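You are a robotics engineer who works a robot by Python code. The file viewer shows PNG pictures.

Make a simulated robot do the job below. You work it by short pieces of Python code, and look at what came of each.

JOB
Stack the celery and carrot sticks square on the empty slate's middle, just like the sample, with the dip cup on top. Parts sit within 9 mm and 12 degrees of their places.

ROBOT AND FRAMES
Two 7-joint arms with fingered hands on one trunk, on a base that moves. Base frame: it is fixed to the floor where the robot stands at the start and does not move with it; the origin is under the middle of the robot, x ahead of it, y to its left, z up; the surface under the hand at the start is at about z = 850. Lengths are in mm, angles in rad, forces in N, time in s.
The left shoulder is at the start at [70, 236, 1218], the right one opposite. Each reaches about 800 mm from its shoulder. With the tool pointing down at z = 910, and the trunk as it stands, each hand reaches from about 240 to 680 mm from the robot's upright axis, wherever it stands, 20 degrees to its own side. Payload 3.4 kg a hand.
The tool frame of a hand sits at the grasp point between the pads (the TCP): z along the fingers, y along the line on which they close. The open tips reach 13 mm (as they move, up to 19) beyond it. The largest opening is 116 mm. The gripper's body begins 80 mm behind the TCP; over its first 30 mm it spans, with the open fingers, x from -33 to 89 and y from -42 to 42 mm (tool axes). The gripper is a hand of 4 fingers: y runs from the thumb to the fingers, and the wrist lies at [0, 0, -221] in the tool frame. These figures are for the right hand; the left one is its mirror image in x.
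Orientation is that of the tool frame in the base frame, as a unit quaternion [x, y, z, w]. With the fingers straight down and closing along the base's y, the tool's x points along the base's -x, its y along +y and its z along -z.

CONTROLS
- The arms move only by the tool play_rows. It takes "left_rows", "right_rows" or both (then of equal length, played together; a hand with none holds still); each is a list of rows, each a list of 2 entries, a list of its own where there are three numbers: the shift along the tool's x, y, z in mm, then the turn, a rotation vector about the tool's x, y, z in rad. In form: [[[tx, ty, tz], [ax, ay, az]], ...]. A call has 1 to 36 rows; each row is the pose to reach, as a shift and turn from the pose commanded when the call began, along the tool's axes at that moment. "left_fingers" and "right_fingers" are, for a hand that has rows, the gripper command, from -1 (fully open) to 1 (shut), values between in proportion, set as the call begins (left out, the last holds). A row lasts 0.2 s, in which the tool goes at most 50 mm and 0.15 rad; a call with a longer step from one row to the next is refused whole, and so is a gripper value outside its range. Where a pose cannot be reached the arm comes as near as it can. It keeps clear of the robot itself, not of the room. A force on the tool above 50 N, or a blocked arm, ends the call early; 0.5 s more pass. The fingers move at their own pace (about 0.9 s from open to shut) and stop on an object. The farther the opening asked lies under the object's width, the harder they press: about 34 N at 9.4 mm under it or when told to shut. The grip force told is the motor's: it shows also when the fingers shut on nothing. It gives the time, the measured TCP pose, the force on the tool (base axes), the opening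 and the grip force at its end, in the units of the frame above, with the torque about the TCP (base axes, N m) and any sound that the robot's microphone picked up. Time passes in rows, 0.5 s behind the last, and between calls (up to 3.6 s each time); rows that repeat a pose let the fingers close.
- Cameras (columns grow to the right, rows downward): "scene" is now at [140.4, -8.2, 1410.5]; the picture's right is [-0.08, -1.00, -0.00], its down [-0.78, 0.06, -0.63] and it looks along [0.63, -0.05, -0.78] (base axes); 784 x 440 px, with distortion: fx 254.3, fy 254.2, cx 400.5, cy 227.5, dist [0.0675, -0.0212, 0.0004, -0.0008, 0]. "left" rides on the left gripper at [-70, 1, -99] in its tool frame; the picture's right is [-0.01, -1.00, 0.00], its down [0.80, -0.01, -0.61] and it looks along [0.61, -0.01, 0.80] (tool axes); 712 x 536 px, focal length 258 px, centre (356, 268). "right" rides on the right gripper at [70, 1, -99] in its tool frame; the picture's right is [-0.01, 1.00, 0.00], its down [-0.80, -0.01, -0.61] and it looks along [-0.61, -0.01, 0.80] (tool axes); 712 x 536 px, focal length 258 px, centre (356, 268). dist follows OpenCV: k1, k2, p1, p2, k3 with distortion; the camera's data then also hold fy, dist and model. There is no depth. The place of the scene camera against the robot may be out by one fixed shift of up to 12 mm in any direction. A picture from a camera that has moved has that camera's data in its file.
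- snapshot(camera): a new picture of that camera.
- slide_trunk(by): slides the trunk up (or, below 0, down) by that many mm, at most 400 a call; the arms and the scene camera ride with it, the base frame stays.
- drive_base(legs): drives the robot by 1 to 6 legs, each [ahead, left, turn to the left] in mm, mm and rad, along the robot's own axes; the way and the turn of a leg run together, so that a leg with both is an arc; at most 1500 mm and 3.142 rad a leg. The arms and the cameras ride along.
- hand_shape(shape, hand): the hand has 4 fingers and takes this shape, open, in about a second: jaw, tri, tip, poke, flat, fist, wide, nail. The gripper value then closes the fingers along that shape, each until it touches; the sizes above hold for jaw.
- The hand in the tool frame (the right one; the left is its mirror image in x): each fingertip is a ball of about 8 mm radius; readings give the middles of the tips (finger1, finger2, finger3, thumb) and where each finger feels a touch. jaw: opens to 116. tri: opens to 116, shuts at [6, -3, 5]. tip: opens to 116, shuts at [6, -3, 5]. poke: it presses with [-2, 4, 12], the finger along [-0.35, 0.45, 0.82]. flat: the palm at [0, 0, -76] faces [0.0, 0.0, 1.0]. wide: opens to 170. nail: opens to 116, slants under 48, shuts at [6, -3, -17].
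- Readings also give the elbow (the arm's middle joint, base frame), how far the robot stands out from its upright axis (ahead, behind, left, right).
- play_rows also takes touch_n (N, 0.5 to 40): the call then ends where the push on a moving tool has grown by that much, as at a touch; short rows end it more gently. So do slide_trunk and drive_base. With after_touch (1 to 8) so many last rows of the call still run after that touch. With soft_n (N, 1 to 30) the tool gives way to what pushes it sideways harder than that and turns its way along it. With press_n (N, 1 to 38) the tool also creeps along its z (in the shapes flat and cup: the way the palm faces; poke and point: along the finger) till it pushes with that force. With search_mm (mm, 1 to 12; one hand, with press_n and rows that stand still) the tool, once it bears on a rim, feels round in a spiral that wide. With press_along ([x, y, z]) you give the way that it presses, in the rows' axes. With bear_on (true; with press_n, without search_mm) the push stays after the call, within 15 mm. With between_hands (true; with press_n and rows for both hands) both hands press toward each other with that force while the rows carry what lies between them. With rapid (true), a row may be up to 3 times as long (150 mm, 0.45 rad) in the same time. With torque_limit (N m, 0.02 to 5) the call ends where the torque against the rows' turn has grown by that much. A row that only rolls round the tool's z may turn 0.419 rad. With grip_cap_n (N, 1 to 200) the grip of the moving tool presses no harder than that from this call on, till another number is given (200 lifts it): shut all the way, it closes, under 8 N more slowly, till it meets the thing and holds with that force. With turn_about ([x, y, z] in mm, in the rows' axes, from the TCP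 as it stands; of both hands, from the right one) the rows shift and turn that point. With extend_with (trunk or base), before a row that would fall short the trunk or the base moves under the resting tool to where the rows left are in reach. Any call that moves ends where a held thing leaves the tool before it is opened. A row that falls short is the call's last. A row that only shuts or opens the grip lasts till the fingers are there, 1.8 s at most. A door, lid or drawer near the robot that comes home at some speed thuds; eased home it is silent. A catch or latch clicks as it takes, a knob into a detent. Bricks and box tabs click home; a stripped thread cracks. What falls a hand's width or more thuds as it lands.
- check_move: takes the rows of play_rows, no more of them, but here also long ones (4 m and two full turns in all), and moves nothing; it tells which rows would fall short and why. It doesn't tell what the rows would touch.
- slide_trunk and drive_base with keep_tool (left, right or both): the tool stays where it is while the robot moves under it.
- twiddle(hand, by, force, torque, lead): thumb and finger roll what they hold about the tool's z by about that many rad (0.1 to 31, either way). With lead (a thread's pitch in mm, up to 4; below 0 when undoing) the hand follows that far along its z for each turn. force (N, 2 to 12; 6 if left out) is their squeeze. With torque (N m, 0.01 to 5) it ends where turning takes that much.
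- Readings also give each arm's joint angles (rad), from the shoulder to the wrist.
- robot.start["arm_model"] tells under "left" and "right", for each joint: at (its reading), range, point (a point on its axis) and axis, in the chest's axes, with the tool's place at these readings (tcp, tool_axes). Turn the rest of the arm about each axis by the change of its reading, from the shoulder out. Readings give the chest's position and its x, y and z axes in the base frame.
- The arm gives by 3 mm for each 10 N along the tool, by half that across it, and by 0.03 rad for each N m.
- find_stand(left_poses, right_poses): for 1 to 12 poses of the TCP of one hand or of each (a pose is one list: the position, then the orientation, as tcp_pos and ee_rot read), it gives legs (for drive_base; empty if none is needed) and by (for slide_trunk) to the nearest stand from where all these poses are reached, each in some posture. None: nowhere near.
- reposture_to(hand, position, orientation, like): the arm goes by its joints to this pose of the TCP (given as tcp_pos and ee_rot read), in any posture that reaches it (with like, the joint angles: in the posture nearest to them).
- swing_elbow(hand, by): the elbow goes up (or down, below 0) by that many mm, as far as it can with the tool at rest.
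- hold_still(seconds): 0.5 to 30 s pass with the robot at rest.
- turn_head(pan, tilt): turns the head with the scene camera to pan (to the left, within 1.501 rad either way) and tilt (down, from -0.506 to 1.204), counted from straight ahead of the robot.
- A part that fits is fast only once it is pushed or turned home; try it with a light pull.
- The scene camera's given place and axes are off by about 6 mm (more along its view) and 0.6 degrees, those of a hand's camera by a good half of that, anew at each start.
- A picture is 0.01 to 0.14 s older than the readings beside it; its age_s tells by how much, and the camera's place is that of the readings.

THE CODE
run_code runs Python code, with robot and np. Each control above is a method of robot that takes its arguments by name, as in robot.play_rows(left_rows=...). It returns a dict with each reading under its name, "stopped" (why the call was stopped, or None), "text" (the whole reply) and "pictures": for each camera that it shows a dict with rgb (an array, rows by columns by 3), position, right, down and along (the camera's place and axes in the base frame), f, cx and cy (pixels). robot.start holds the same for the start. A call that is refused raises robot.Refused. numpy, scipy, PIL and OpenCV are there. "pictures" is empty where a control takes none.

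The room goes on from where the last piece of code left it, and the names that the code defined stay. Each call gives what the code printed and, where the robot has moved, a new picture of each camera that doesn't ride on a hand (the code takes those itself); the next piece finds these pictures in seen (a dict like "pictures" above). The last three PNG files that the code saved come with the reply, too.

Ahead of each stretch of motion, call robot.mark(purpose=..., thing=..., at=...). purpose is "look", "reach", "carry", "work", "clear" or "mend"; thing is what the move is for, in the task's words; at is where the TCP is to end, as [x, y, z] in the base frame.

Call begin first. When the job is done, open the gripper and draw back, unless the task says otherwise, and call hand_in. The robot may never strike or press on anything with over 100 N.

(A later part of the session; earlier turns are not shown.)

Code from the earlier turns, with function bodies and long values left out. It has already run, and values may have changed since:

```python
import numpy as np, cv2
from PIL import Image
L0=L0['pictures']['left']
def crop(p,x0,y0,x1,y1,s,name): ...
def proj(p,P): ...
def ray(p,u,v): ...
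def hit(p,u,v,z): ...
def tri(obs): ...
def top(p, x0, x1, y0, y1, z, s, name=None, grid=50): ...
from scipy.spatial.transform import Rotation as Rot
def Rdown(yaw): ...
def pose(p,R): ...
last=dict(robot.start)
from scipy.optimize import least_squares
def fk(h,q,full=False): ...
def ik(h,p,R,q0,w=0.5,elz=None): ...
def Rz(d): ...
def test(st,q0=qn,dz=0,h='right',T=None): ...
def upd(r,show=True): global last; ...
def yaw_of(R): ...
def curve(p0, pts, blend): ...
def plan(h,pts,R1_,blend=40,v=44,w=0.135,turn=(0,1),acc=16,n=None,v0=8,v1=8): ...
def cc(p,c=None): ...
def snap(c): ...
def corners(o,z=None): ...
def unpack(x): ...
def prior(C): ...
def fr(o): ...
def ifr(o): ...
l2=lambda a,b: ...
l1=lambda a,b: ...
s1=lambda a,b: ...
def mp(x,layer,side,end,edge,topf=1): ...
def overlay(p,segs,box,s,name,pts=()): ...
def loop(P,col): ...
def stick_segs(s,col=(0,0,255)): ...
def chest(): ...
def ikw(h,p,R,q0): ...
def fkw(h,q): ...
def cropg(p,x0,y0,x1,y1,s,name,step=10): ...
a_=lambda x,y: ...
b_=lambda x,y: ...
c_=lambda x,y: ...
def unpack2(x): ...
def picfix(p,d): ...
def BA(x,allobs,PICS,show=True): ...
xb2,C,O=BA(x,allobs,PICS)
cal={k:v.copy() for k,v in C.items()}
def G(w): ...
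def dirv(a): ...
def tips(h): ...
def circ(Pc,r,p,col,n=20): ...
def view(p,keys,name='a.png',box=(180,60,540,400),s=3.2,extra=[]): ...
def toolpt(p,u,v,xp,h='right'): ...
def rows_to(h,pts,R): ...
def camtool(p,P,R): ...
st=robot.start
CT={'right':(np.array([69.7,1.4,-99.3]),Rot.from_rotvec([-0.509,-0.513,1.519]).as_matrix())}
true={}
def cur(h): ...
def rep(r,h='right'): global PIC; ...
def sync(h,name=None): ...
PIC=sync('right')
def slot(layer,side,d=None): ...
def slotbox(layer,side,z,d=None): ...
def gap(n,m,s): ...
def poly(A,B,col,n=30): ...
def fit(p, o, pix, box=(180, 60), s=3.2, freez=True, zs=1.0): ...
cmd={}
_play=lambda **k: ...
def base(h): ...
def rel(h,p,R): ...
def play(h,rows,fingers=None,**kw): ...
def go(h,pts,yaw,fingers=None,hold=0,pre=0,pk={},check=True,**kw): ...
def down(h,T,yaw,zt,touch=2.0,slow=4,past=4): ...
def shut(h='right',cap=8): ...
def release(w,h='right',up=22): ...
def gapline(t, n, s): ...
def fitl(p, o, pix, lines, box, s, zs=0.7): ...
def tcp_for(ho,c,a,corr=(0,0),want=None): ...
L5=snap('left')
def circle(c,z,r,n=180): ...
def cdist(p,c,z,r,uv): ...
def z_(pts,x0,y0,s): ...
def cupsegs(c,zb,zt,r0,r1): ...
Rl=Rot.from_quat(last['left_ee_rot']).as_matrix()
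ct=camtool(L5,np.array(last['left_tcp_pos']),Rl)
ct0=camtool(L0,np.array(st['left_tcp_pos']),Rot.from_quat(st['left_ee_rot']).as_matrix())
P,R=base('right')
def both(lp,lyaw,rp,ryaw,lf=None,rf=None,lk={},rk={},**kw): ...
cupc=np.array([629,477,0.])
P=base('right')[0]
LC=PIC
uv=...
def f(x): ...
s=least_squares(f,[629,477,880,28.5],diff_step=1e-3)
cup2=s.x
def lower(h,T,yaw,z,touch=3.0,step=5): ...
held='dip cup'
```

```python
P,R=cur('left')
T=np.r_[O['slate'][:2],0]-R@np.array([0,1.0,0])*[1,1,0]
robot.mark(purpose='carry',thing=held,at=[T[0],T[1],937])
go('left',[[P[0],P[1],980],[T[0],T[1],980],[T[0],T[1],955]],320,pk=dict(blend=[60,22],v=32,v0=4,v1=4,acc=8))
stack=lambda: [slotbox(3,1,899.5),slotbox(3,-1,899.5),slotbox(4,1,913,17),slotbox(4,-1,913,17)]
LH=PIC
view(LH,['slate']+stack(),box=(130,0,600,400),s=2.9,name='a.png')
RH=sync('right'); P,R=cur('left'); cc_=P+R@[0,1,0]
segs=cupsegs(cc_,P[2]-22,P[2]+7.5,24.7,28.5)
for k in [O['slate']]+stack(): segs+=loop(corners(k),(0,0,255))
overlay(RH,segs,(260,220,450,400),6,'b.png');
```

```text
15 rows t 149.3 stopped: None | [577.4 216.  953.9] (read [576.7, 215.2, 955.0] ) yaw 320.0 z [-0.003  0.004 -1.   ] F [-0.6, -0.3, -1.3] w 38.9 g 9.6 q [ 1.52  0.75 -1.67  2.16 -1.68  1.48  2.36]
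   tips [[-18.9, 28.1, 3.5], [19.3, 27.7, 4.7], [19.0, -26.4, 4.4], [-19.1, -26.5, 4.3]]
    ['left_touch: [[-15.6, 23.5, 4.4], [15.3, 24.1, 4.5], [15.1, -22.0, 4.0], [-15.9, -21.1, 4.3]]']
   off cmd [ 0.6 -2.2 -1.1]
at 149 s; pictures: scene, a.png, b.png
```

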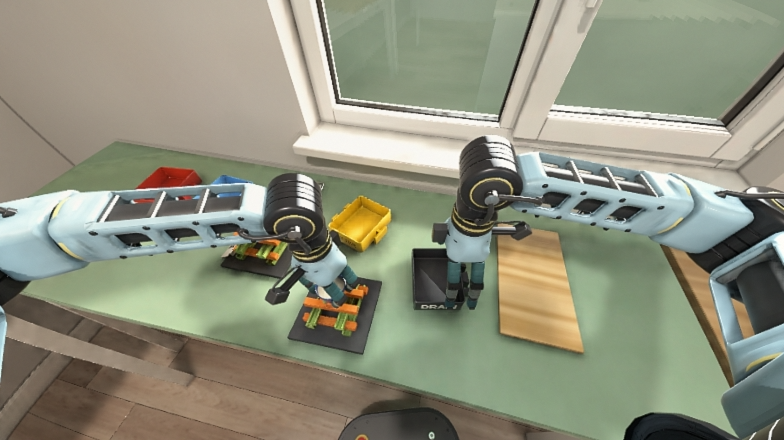

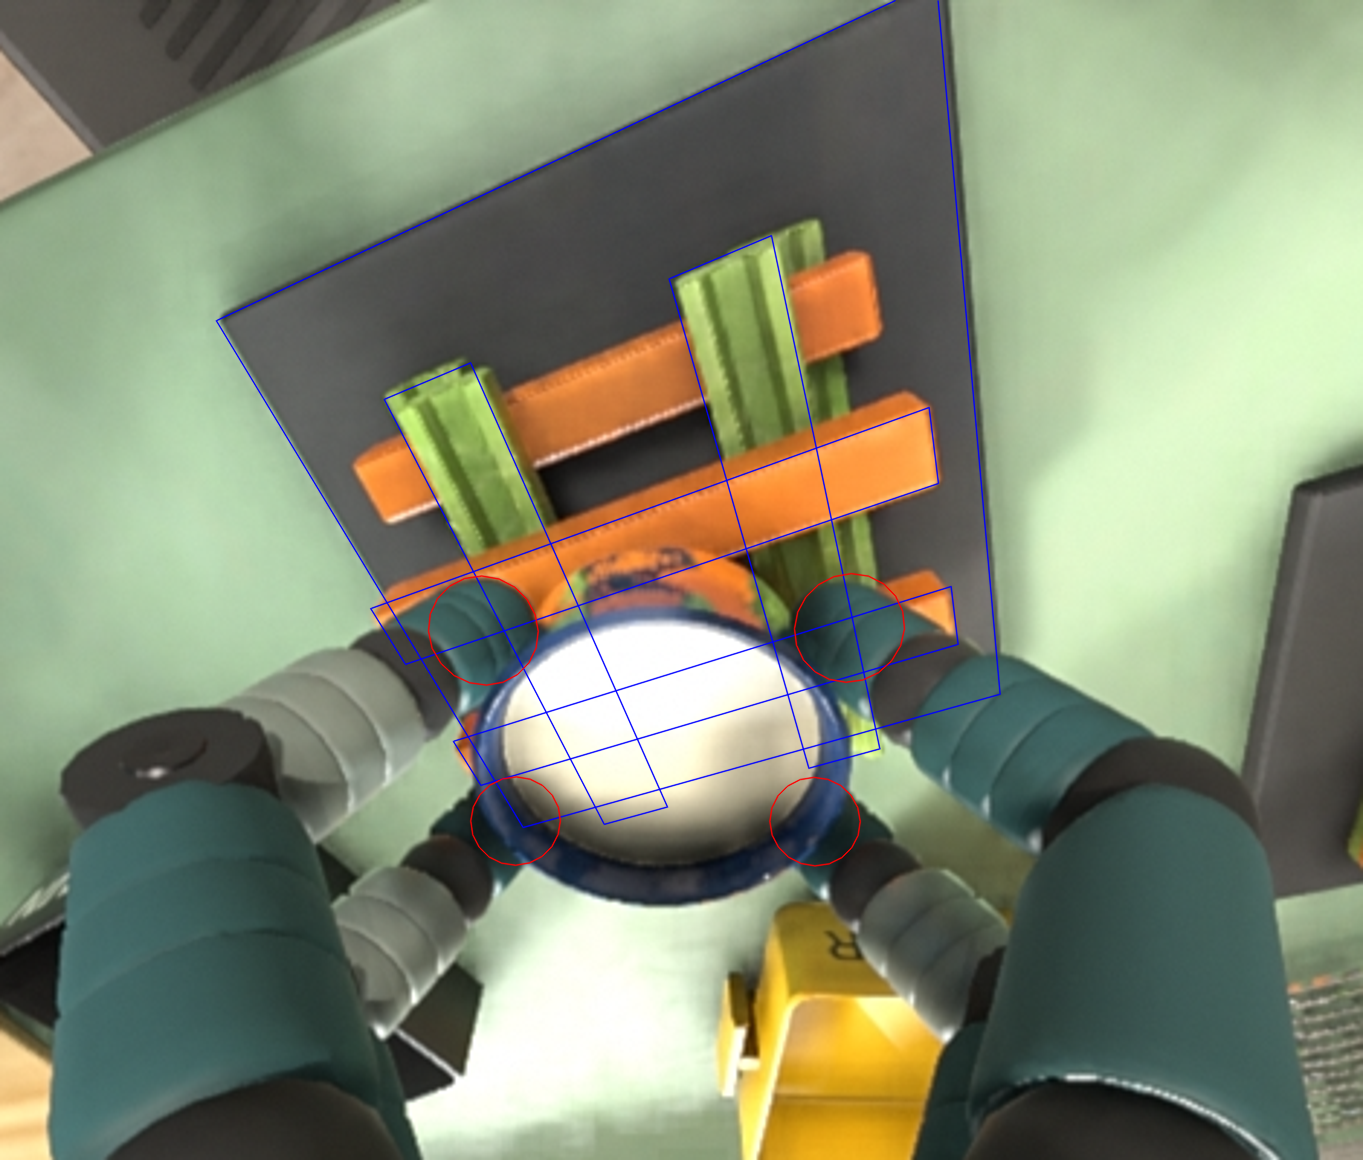

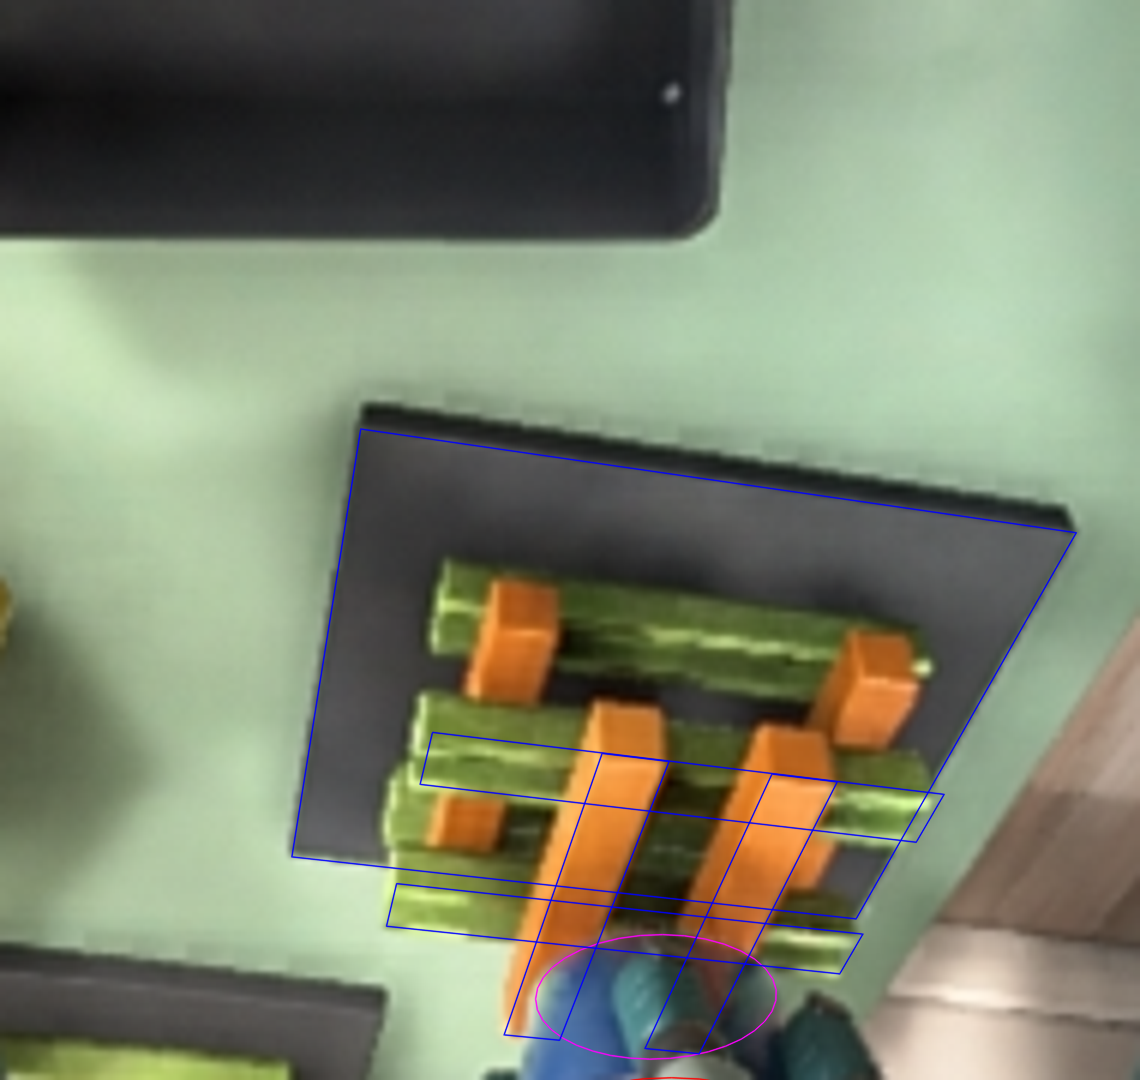

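```python
r=down('left',T+[0,0.5,0],320,936,touch=2.0,slow=5,past=5)
view(PIC,['slate']+stack(),box=(130,0,600,400),s=2.9,name='a.png')
RH=sync('right'); P,R=cur('left'); cc_=P+R@[0,1,0]; print('cup in slate frame',ifr(O['slate'])(cc_))
segs=cupsegs(O['slate'],913,942.5,24.7,28.5)
for k in [O['slate']]+stack(): segs+=loop(corners(k),(0,0,255))
overlay(RH,segs,(280,270,460,430),6.5,'b.png');
```

```text
t 151.3 stopped: stopped in row 8 (left hand): the force on the tool changed by as much as was asked; the commanded pose now lies on the row's line, as far along as the tool got | [577.3 219.3 937.9] (read [577.2, 218.9, 937.7] ) yaw 320.1 z [-0.001  0.002 -1.   ] F [-0.9, -0.8, -0.3] w 38.9 g 9.8 q [ 1.49  0.75 -1.7   2.15 -1.72  1.45  2.36]
   tips [[-18.9, 28.1, 3.5], [19.3, 27.7, 4.7], [19.0, -26.4, 4.4], [-19.1, -26.5, 4.3]]
    ['left_touch: [[-14.8, 24.0, 3.8], [16.0, 23.8, 4.6], [15.2, -21.9, 4.5], [-16.1, -20.6, 3.5]]']
cup in slate frame [ 0.183  1.204 79.689]
at 151 s; pictures: scene, a.png, b.png
```

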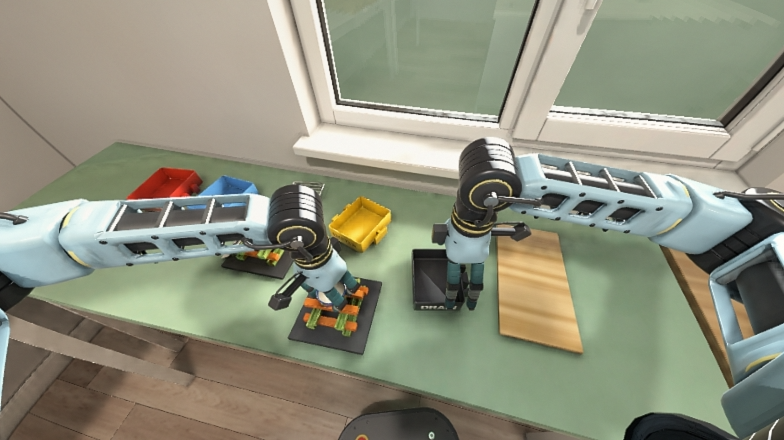

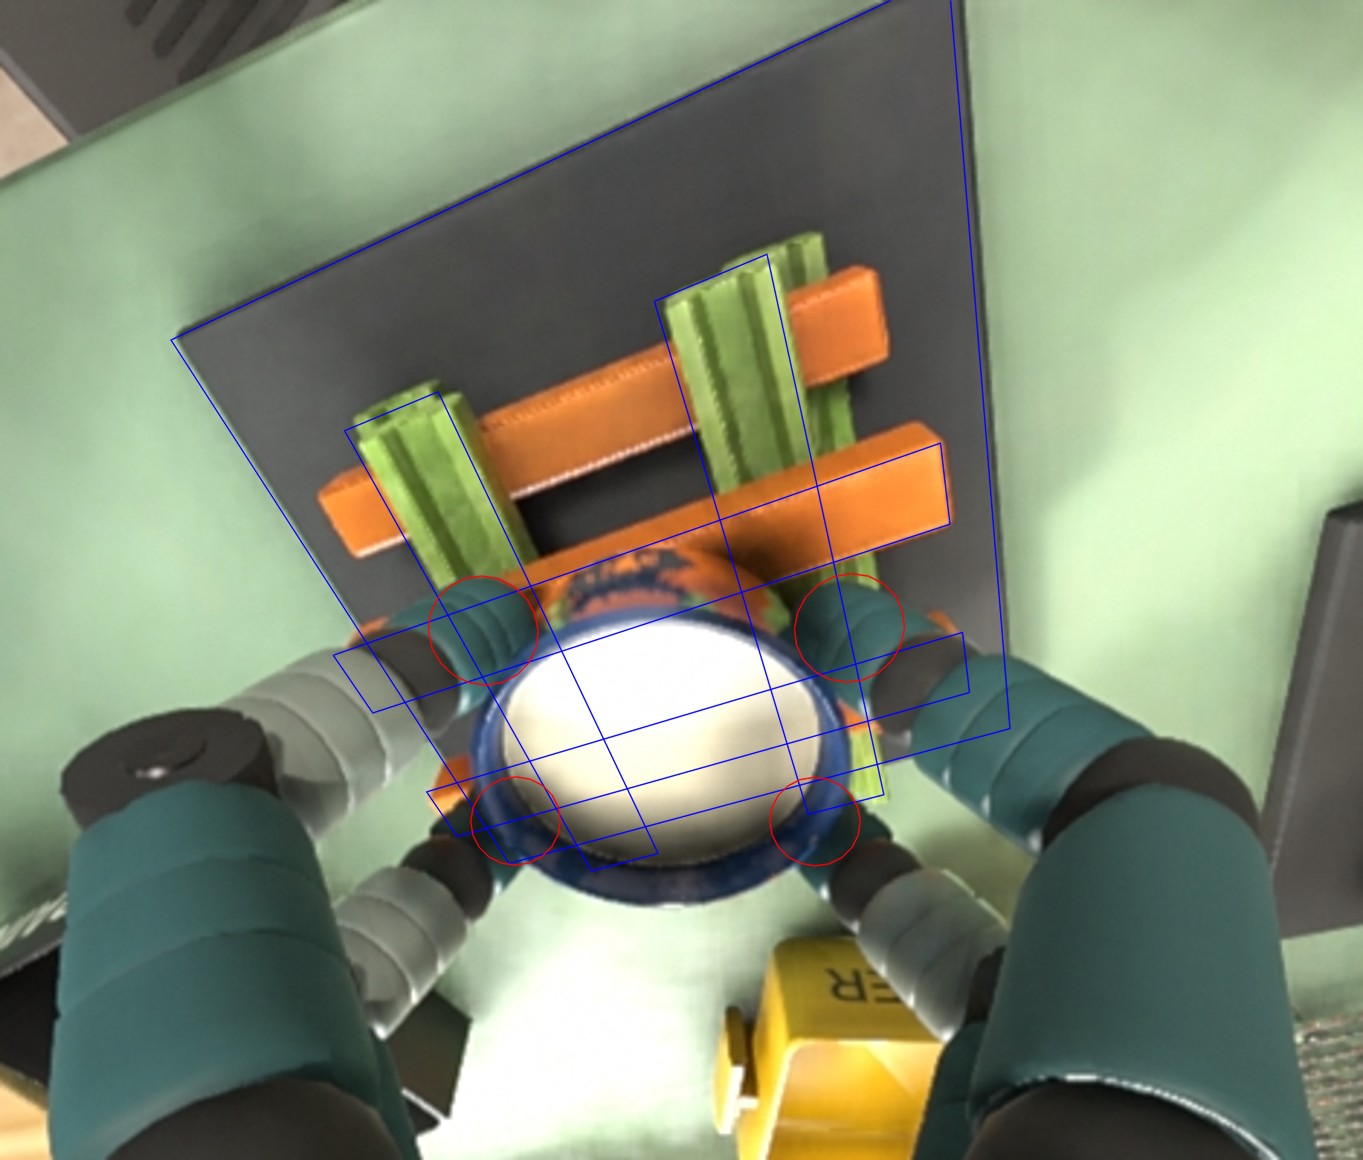

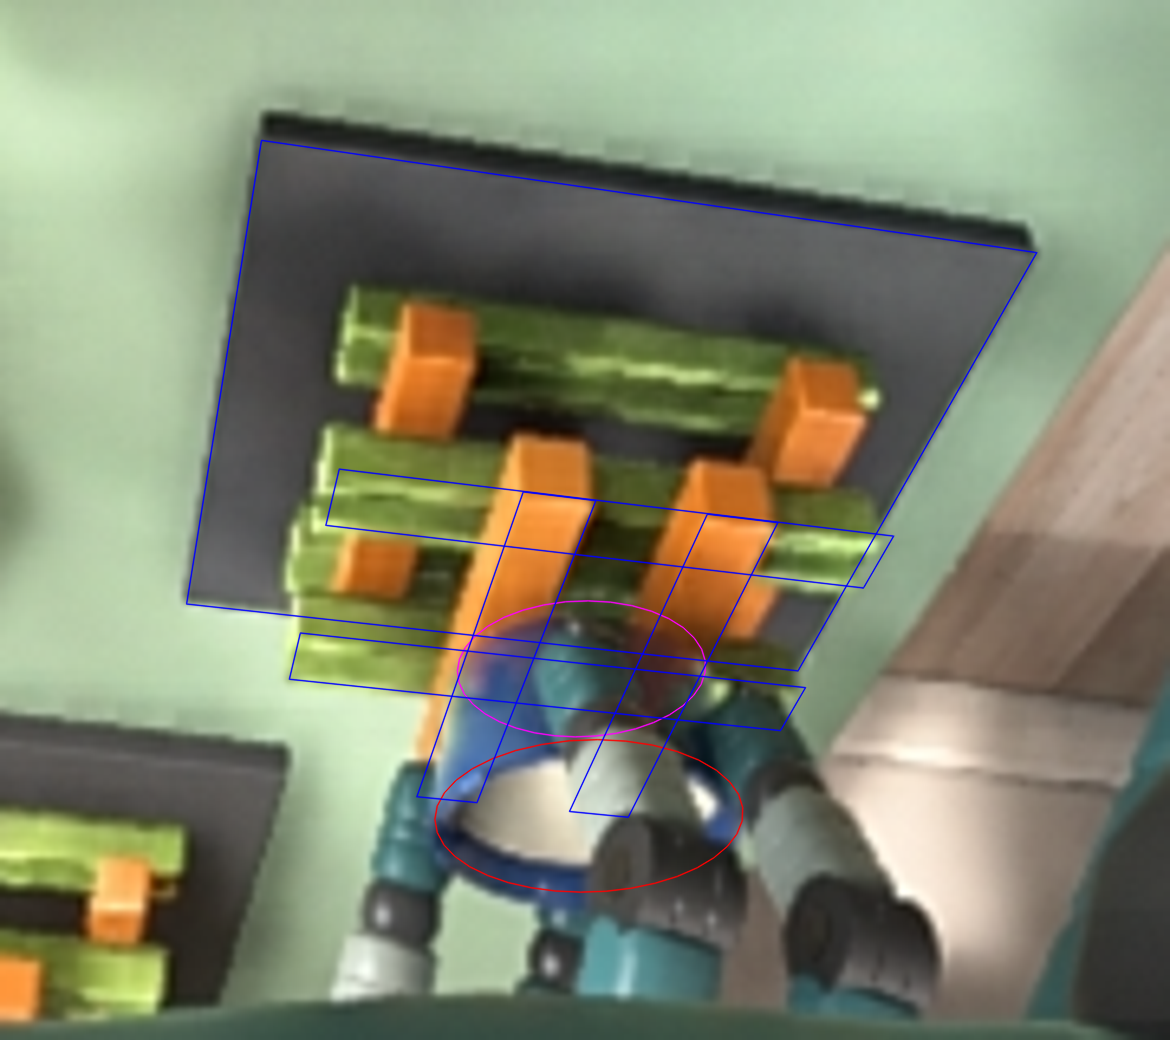

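```python
release(80,'left',up=70)
view(PIC,['slate']+stack(),box=(130,0,600,400),s=2.9,name='a.png');
```

```text
t 152.5 stopped: None | [577.2 219.4 937.6] (read [577.1, 218.9, 937.4] ) yaw 320.1 z [-0.001  0.003 -1.   ] F [0.6, 0.1, 0.0] w 79.9 g 0.1 q [ 1.49  0.75 -1.7   2.15 -1.73  1.45  2.36]
   tips [[-18.7, 48.2, 4.9], [19.2, 48.4, 5.6], [19.0, -48.1, 4.9], [-19.1, -48.1, 4.3]]
   off cmd [-0.1  0.1 -0.3]
at 153 s; pictures: scene, a.png
```

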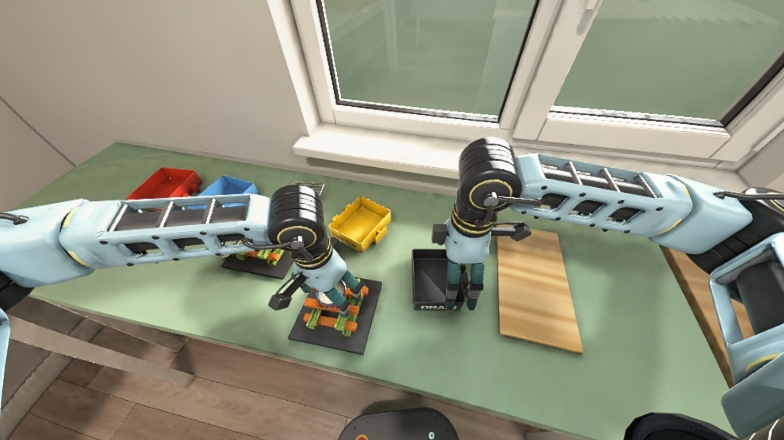

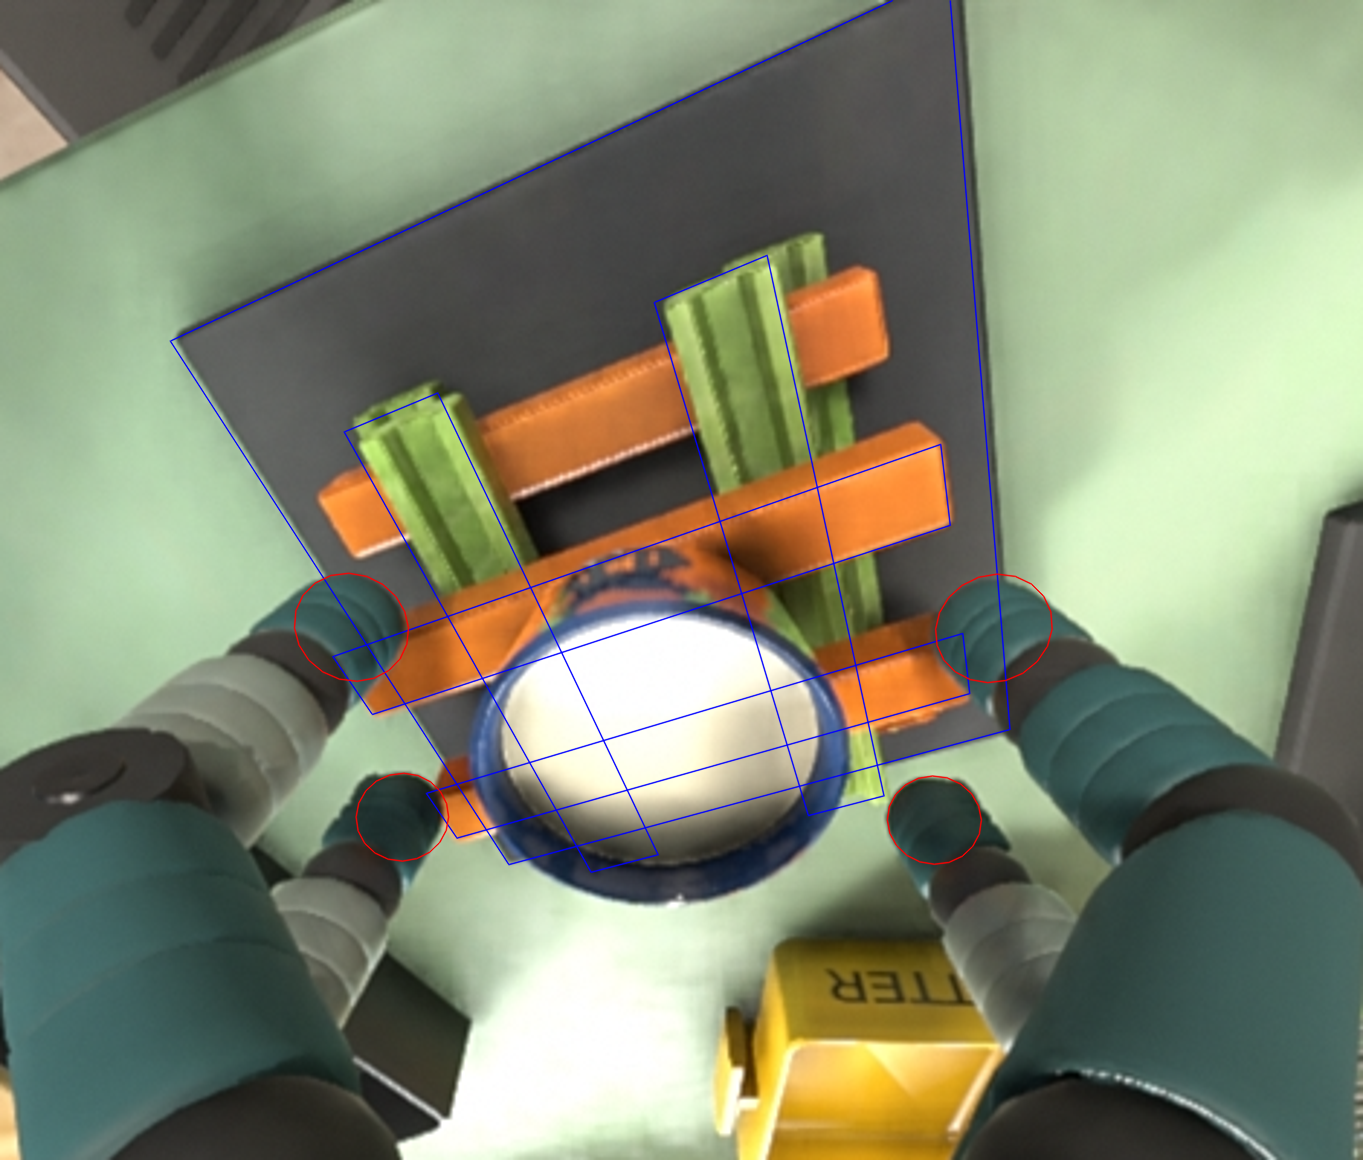

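```python
P=base('left')[0]
robot.mark(purpose='clear',thing='dip cup',at=[550,330,1060])
go('left',[[P[0],P[1],1025],[550,330,1060]],320,fingers=-1,pk=dict(blend=40,v=38,v0=5,acc=12))
LF=PIC; RF=sync('right'); SF=snap('scene')
ideal=[slotbox(1,s_,872) for s_ in (1,-1)]+[slotbox(2,s_,885.5) for s_ in (1,-1)]+[slotbox(3,s_,899.5) for s_ in (1,-1)]+[slotbox(4,s_,913) for s_ in (1,-1)]
segs=cupsegs(O['slate'],913,942.5,24.7,28.5)
for k in [O['slate']]+ideal: segs+=loop(corners(k),(0,0,255))
c_l=proj(cc(LF),np.r_[O['slate'][:2],885]); bx=(int(c_l[0]-110),max(0,int(c_l[1]-110)),int(c_l[0]+110),int(c_l[1]+110))
overlay(LF,segs,bx,5,'a.png'); overlay(RF,segs,(230,270,460,430),5.5,'b.png'); crop(SF,200,190,400,365,6,'c.png');
```

```text
8 rows t 154.6 stopped: None | [ 550.2  329.  1060.7] (read [549.4, 327.9, 1061.1] ) yaw 320.0 z [ 0.001 -0.002 -1.   ] F [-0.2, 0.5, -0.4] w 115.8 g 0.1 q [ 1.67  1.23 -1.45  2.4  -1.39  1.69  2.12]
   tips [[-18.5, 66.5, 5.5], [18.7, 65.9, 5.2], [18.7, -65.9, 5.4], [-18.4, -66.3, 5.0]]
   off cmd [ 0.2 -1.   0.7]
at 155 s; pictures: scene, a.png, b.png, c.png
```

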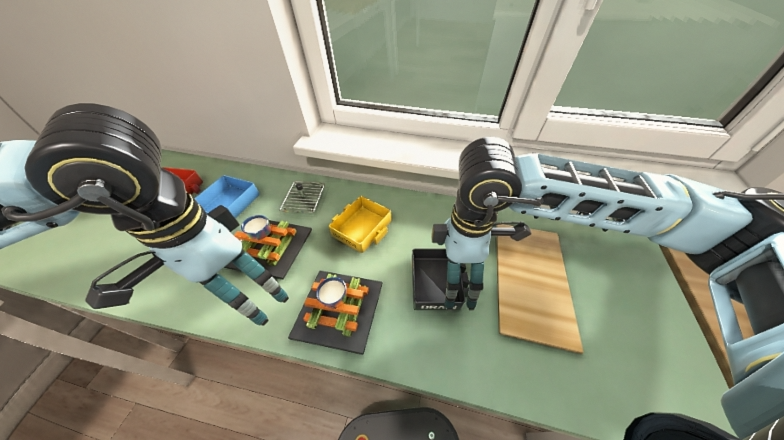

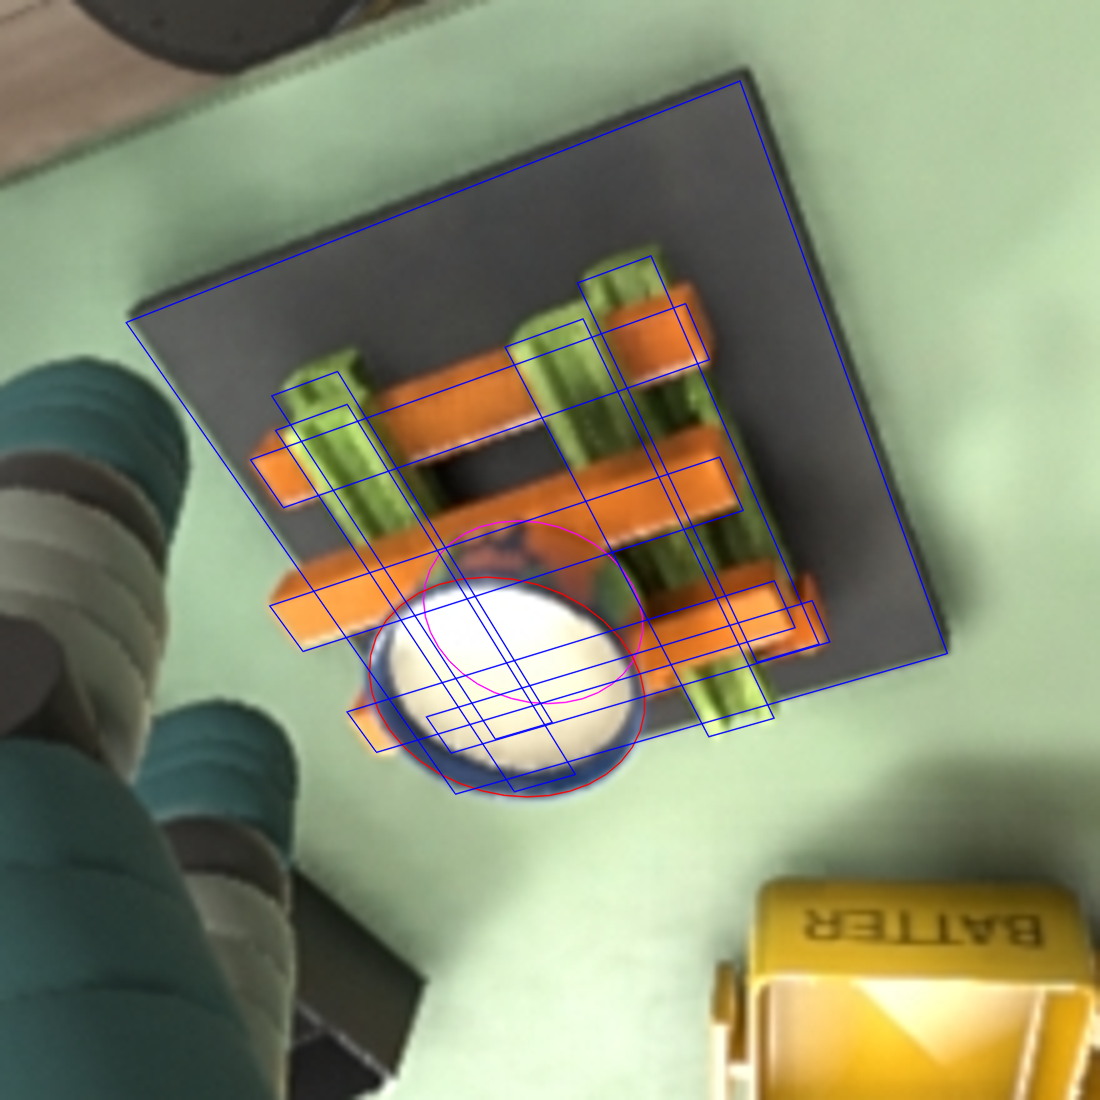

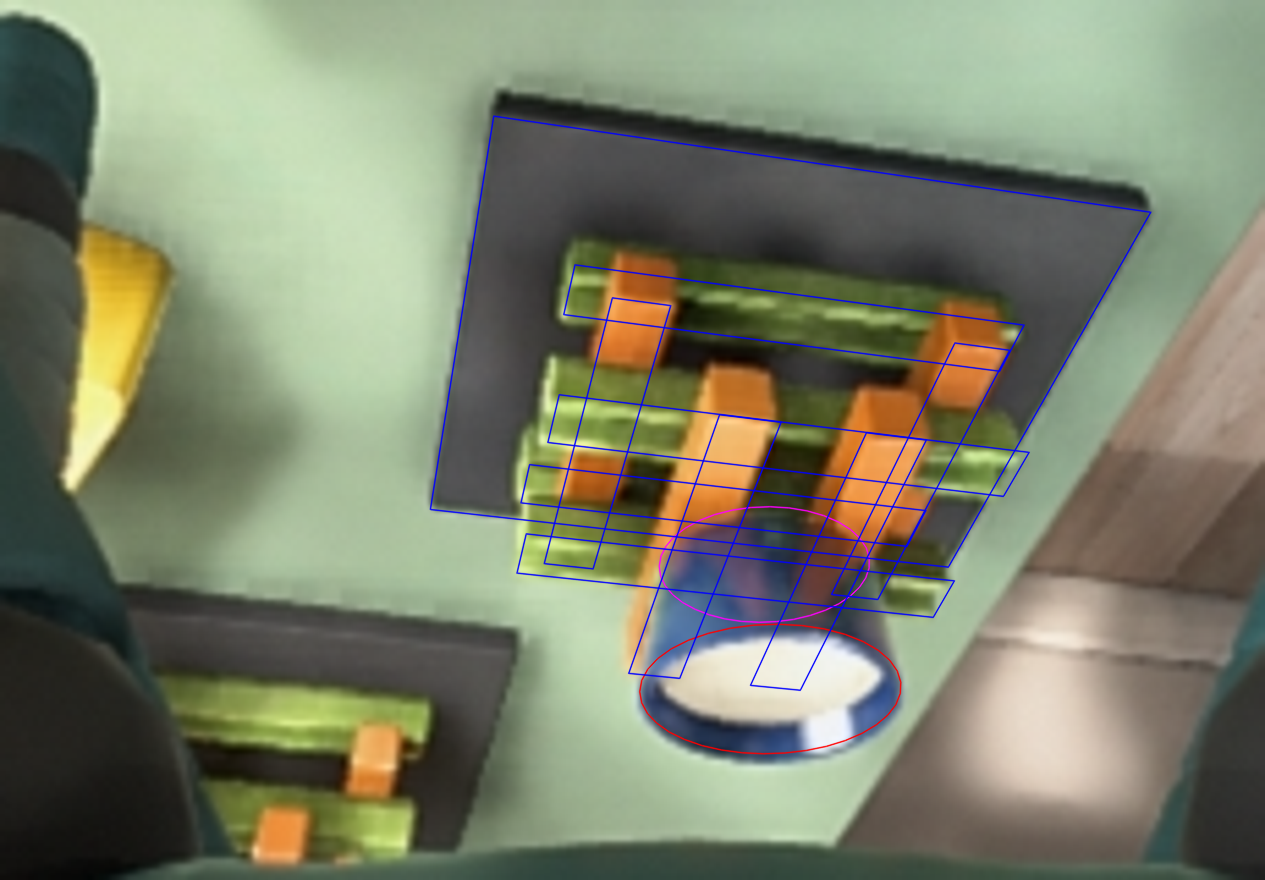

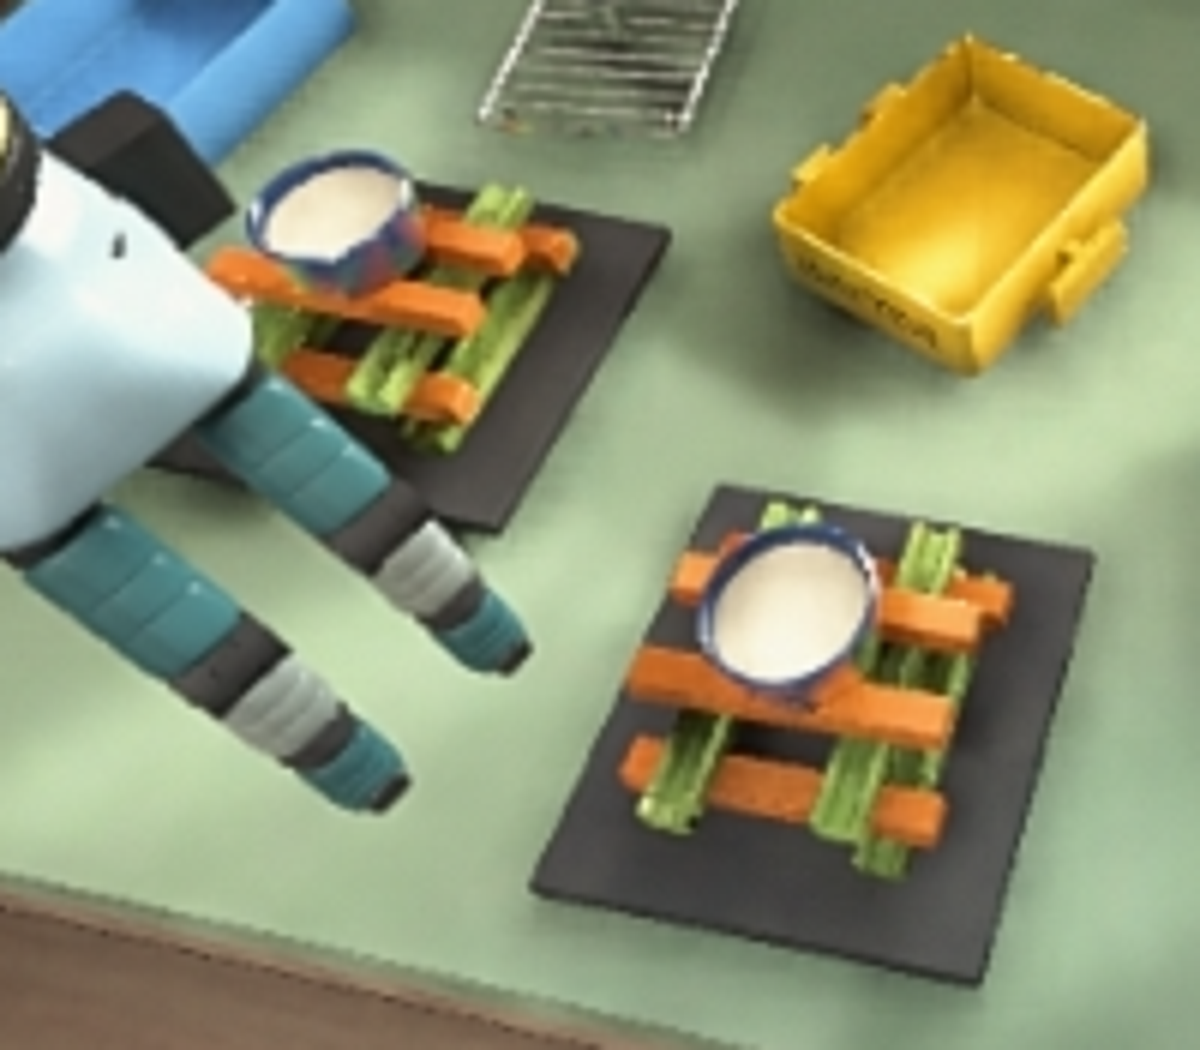

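```python
keep=O['slate']; O['slate']=O['samp']
ideal_s=[slotbox(l,s_,z) for l,z in ((1,872),(2,885.5),(3,899.5),(4,913)) for s_ in (1,-1)]
O['slate']=keep
segs=cupsegs(O['samp'],913,942.5,24.7,28.5)
for k in [O['samp']]+ideal_s: segs+=loop(corners(k),(0,0,255))
overlay(L5,segs,(270,75,480,290),5,'a.png')
LF2=snap('left'); c_l=proj(cc(LF2),np.r_[O['samp'][:2],885]); print(c_l)
Image.fromarray(LF2['rgb']).resize((1424,1072),Image.BICUBIC).save('b.png')
```

```text
[504.885 263.465]
at 155 s; pictures: a.png, b.png
```

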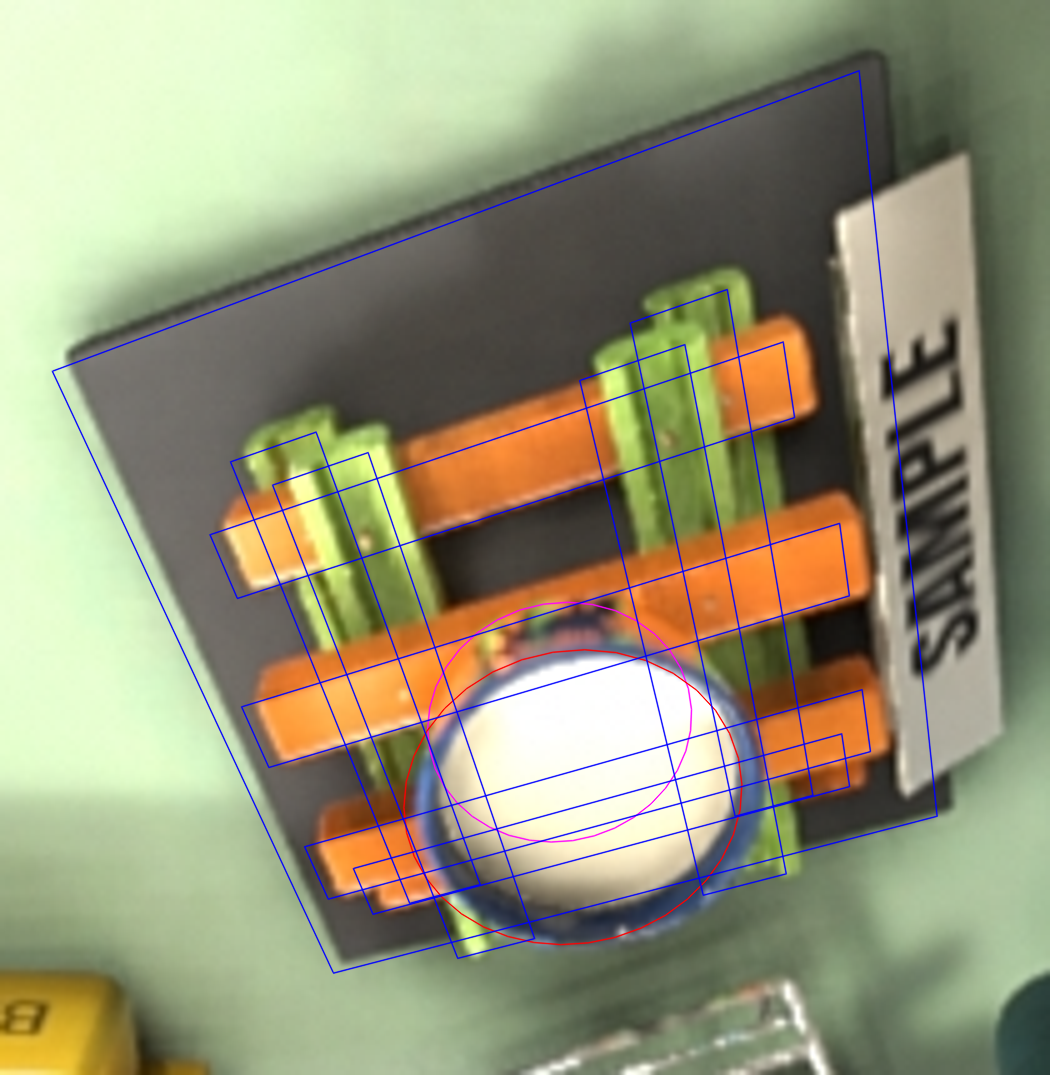

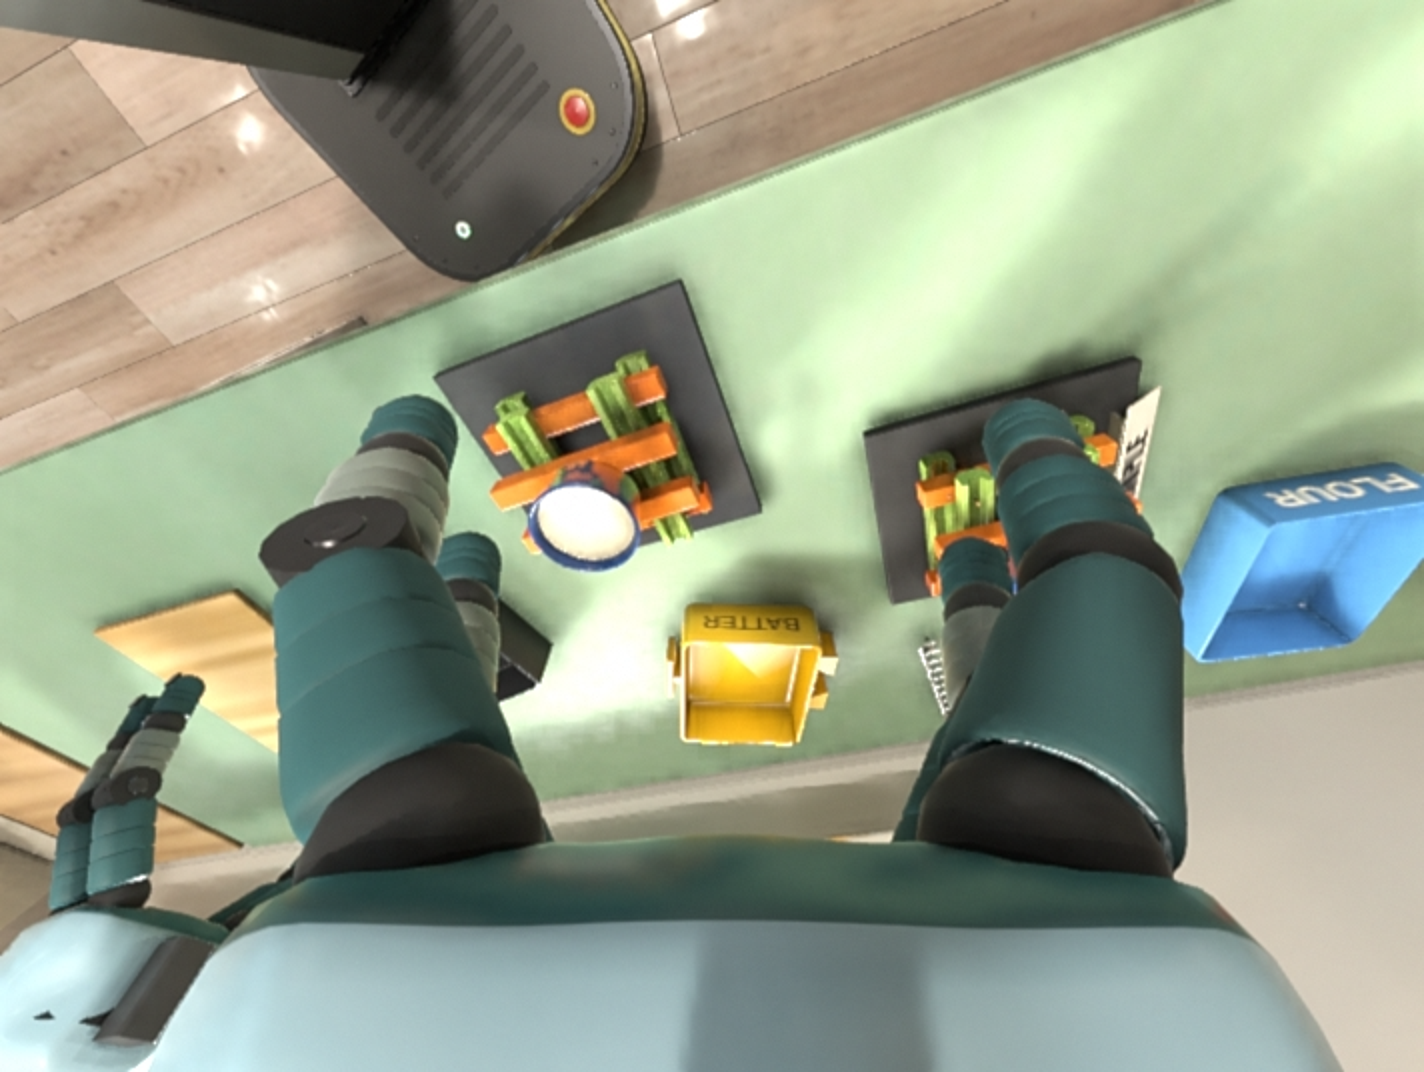

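Request:
hand_in()

```text
Handed in.
```

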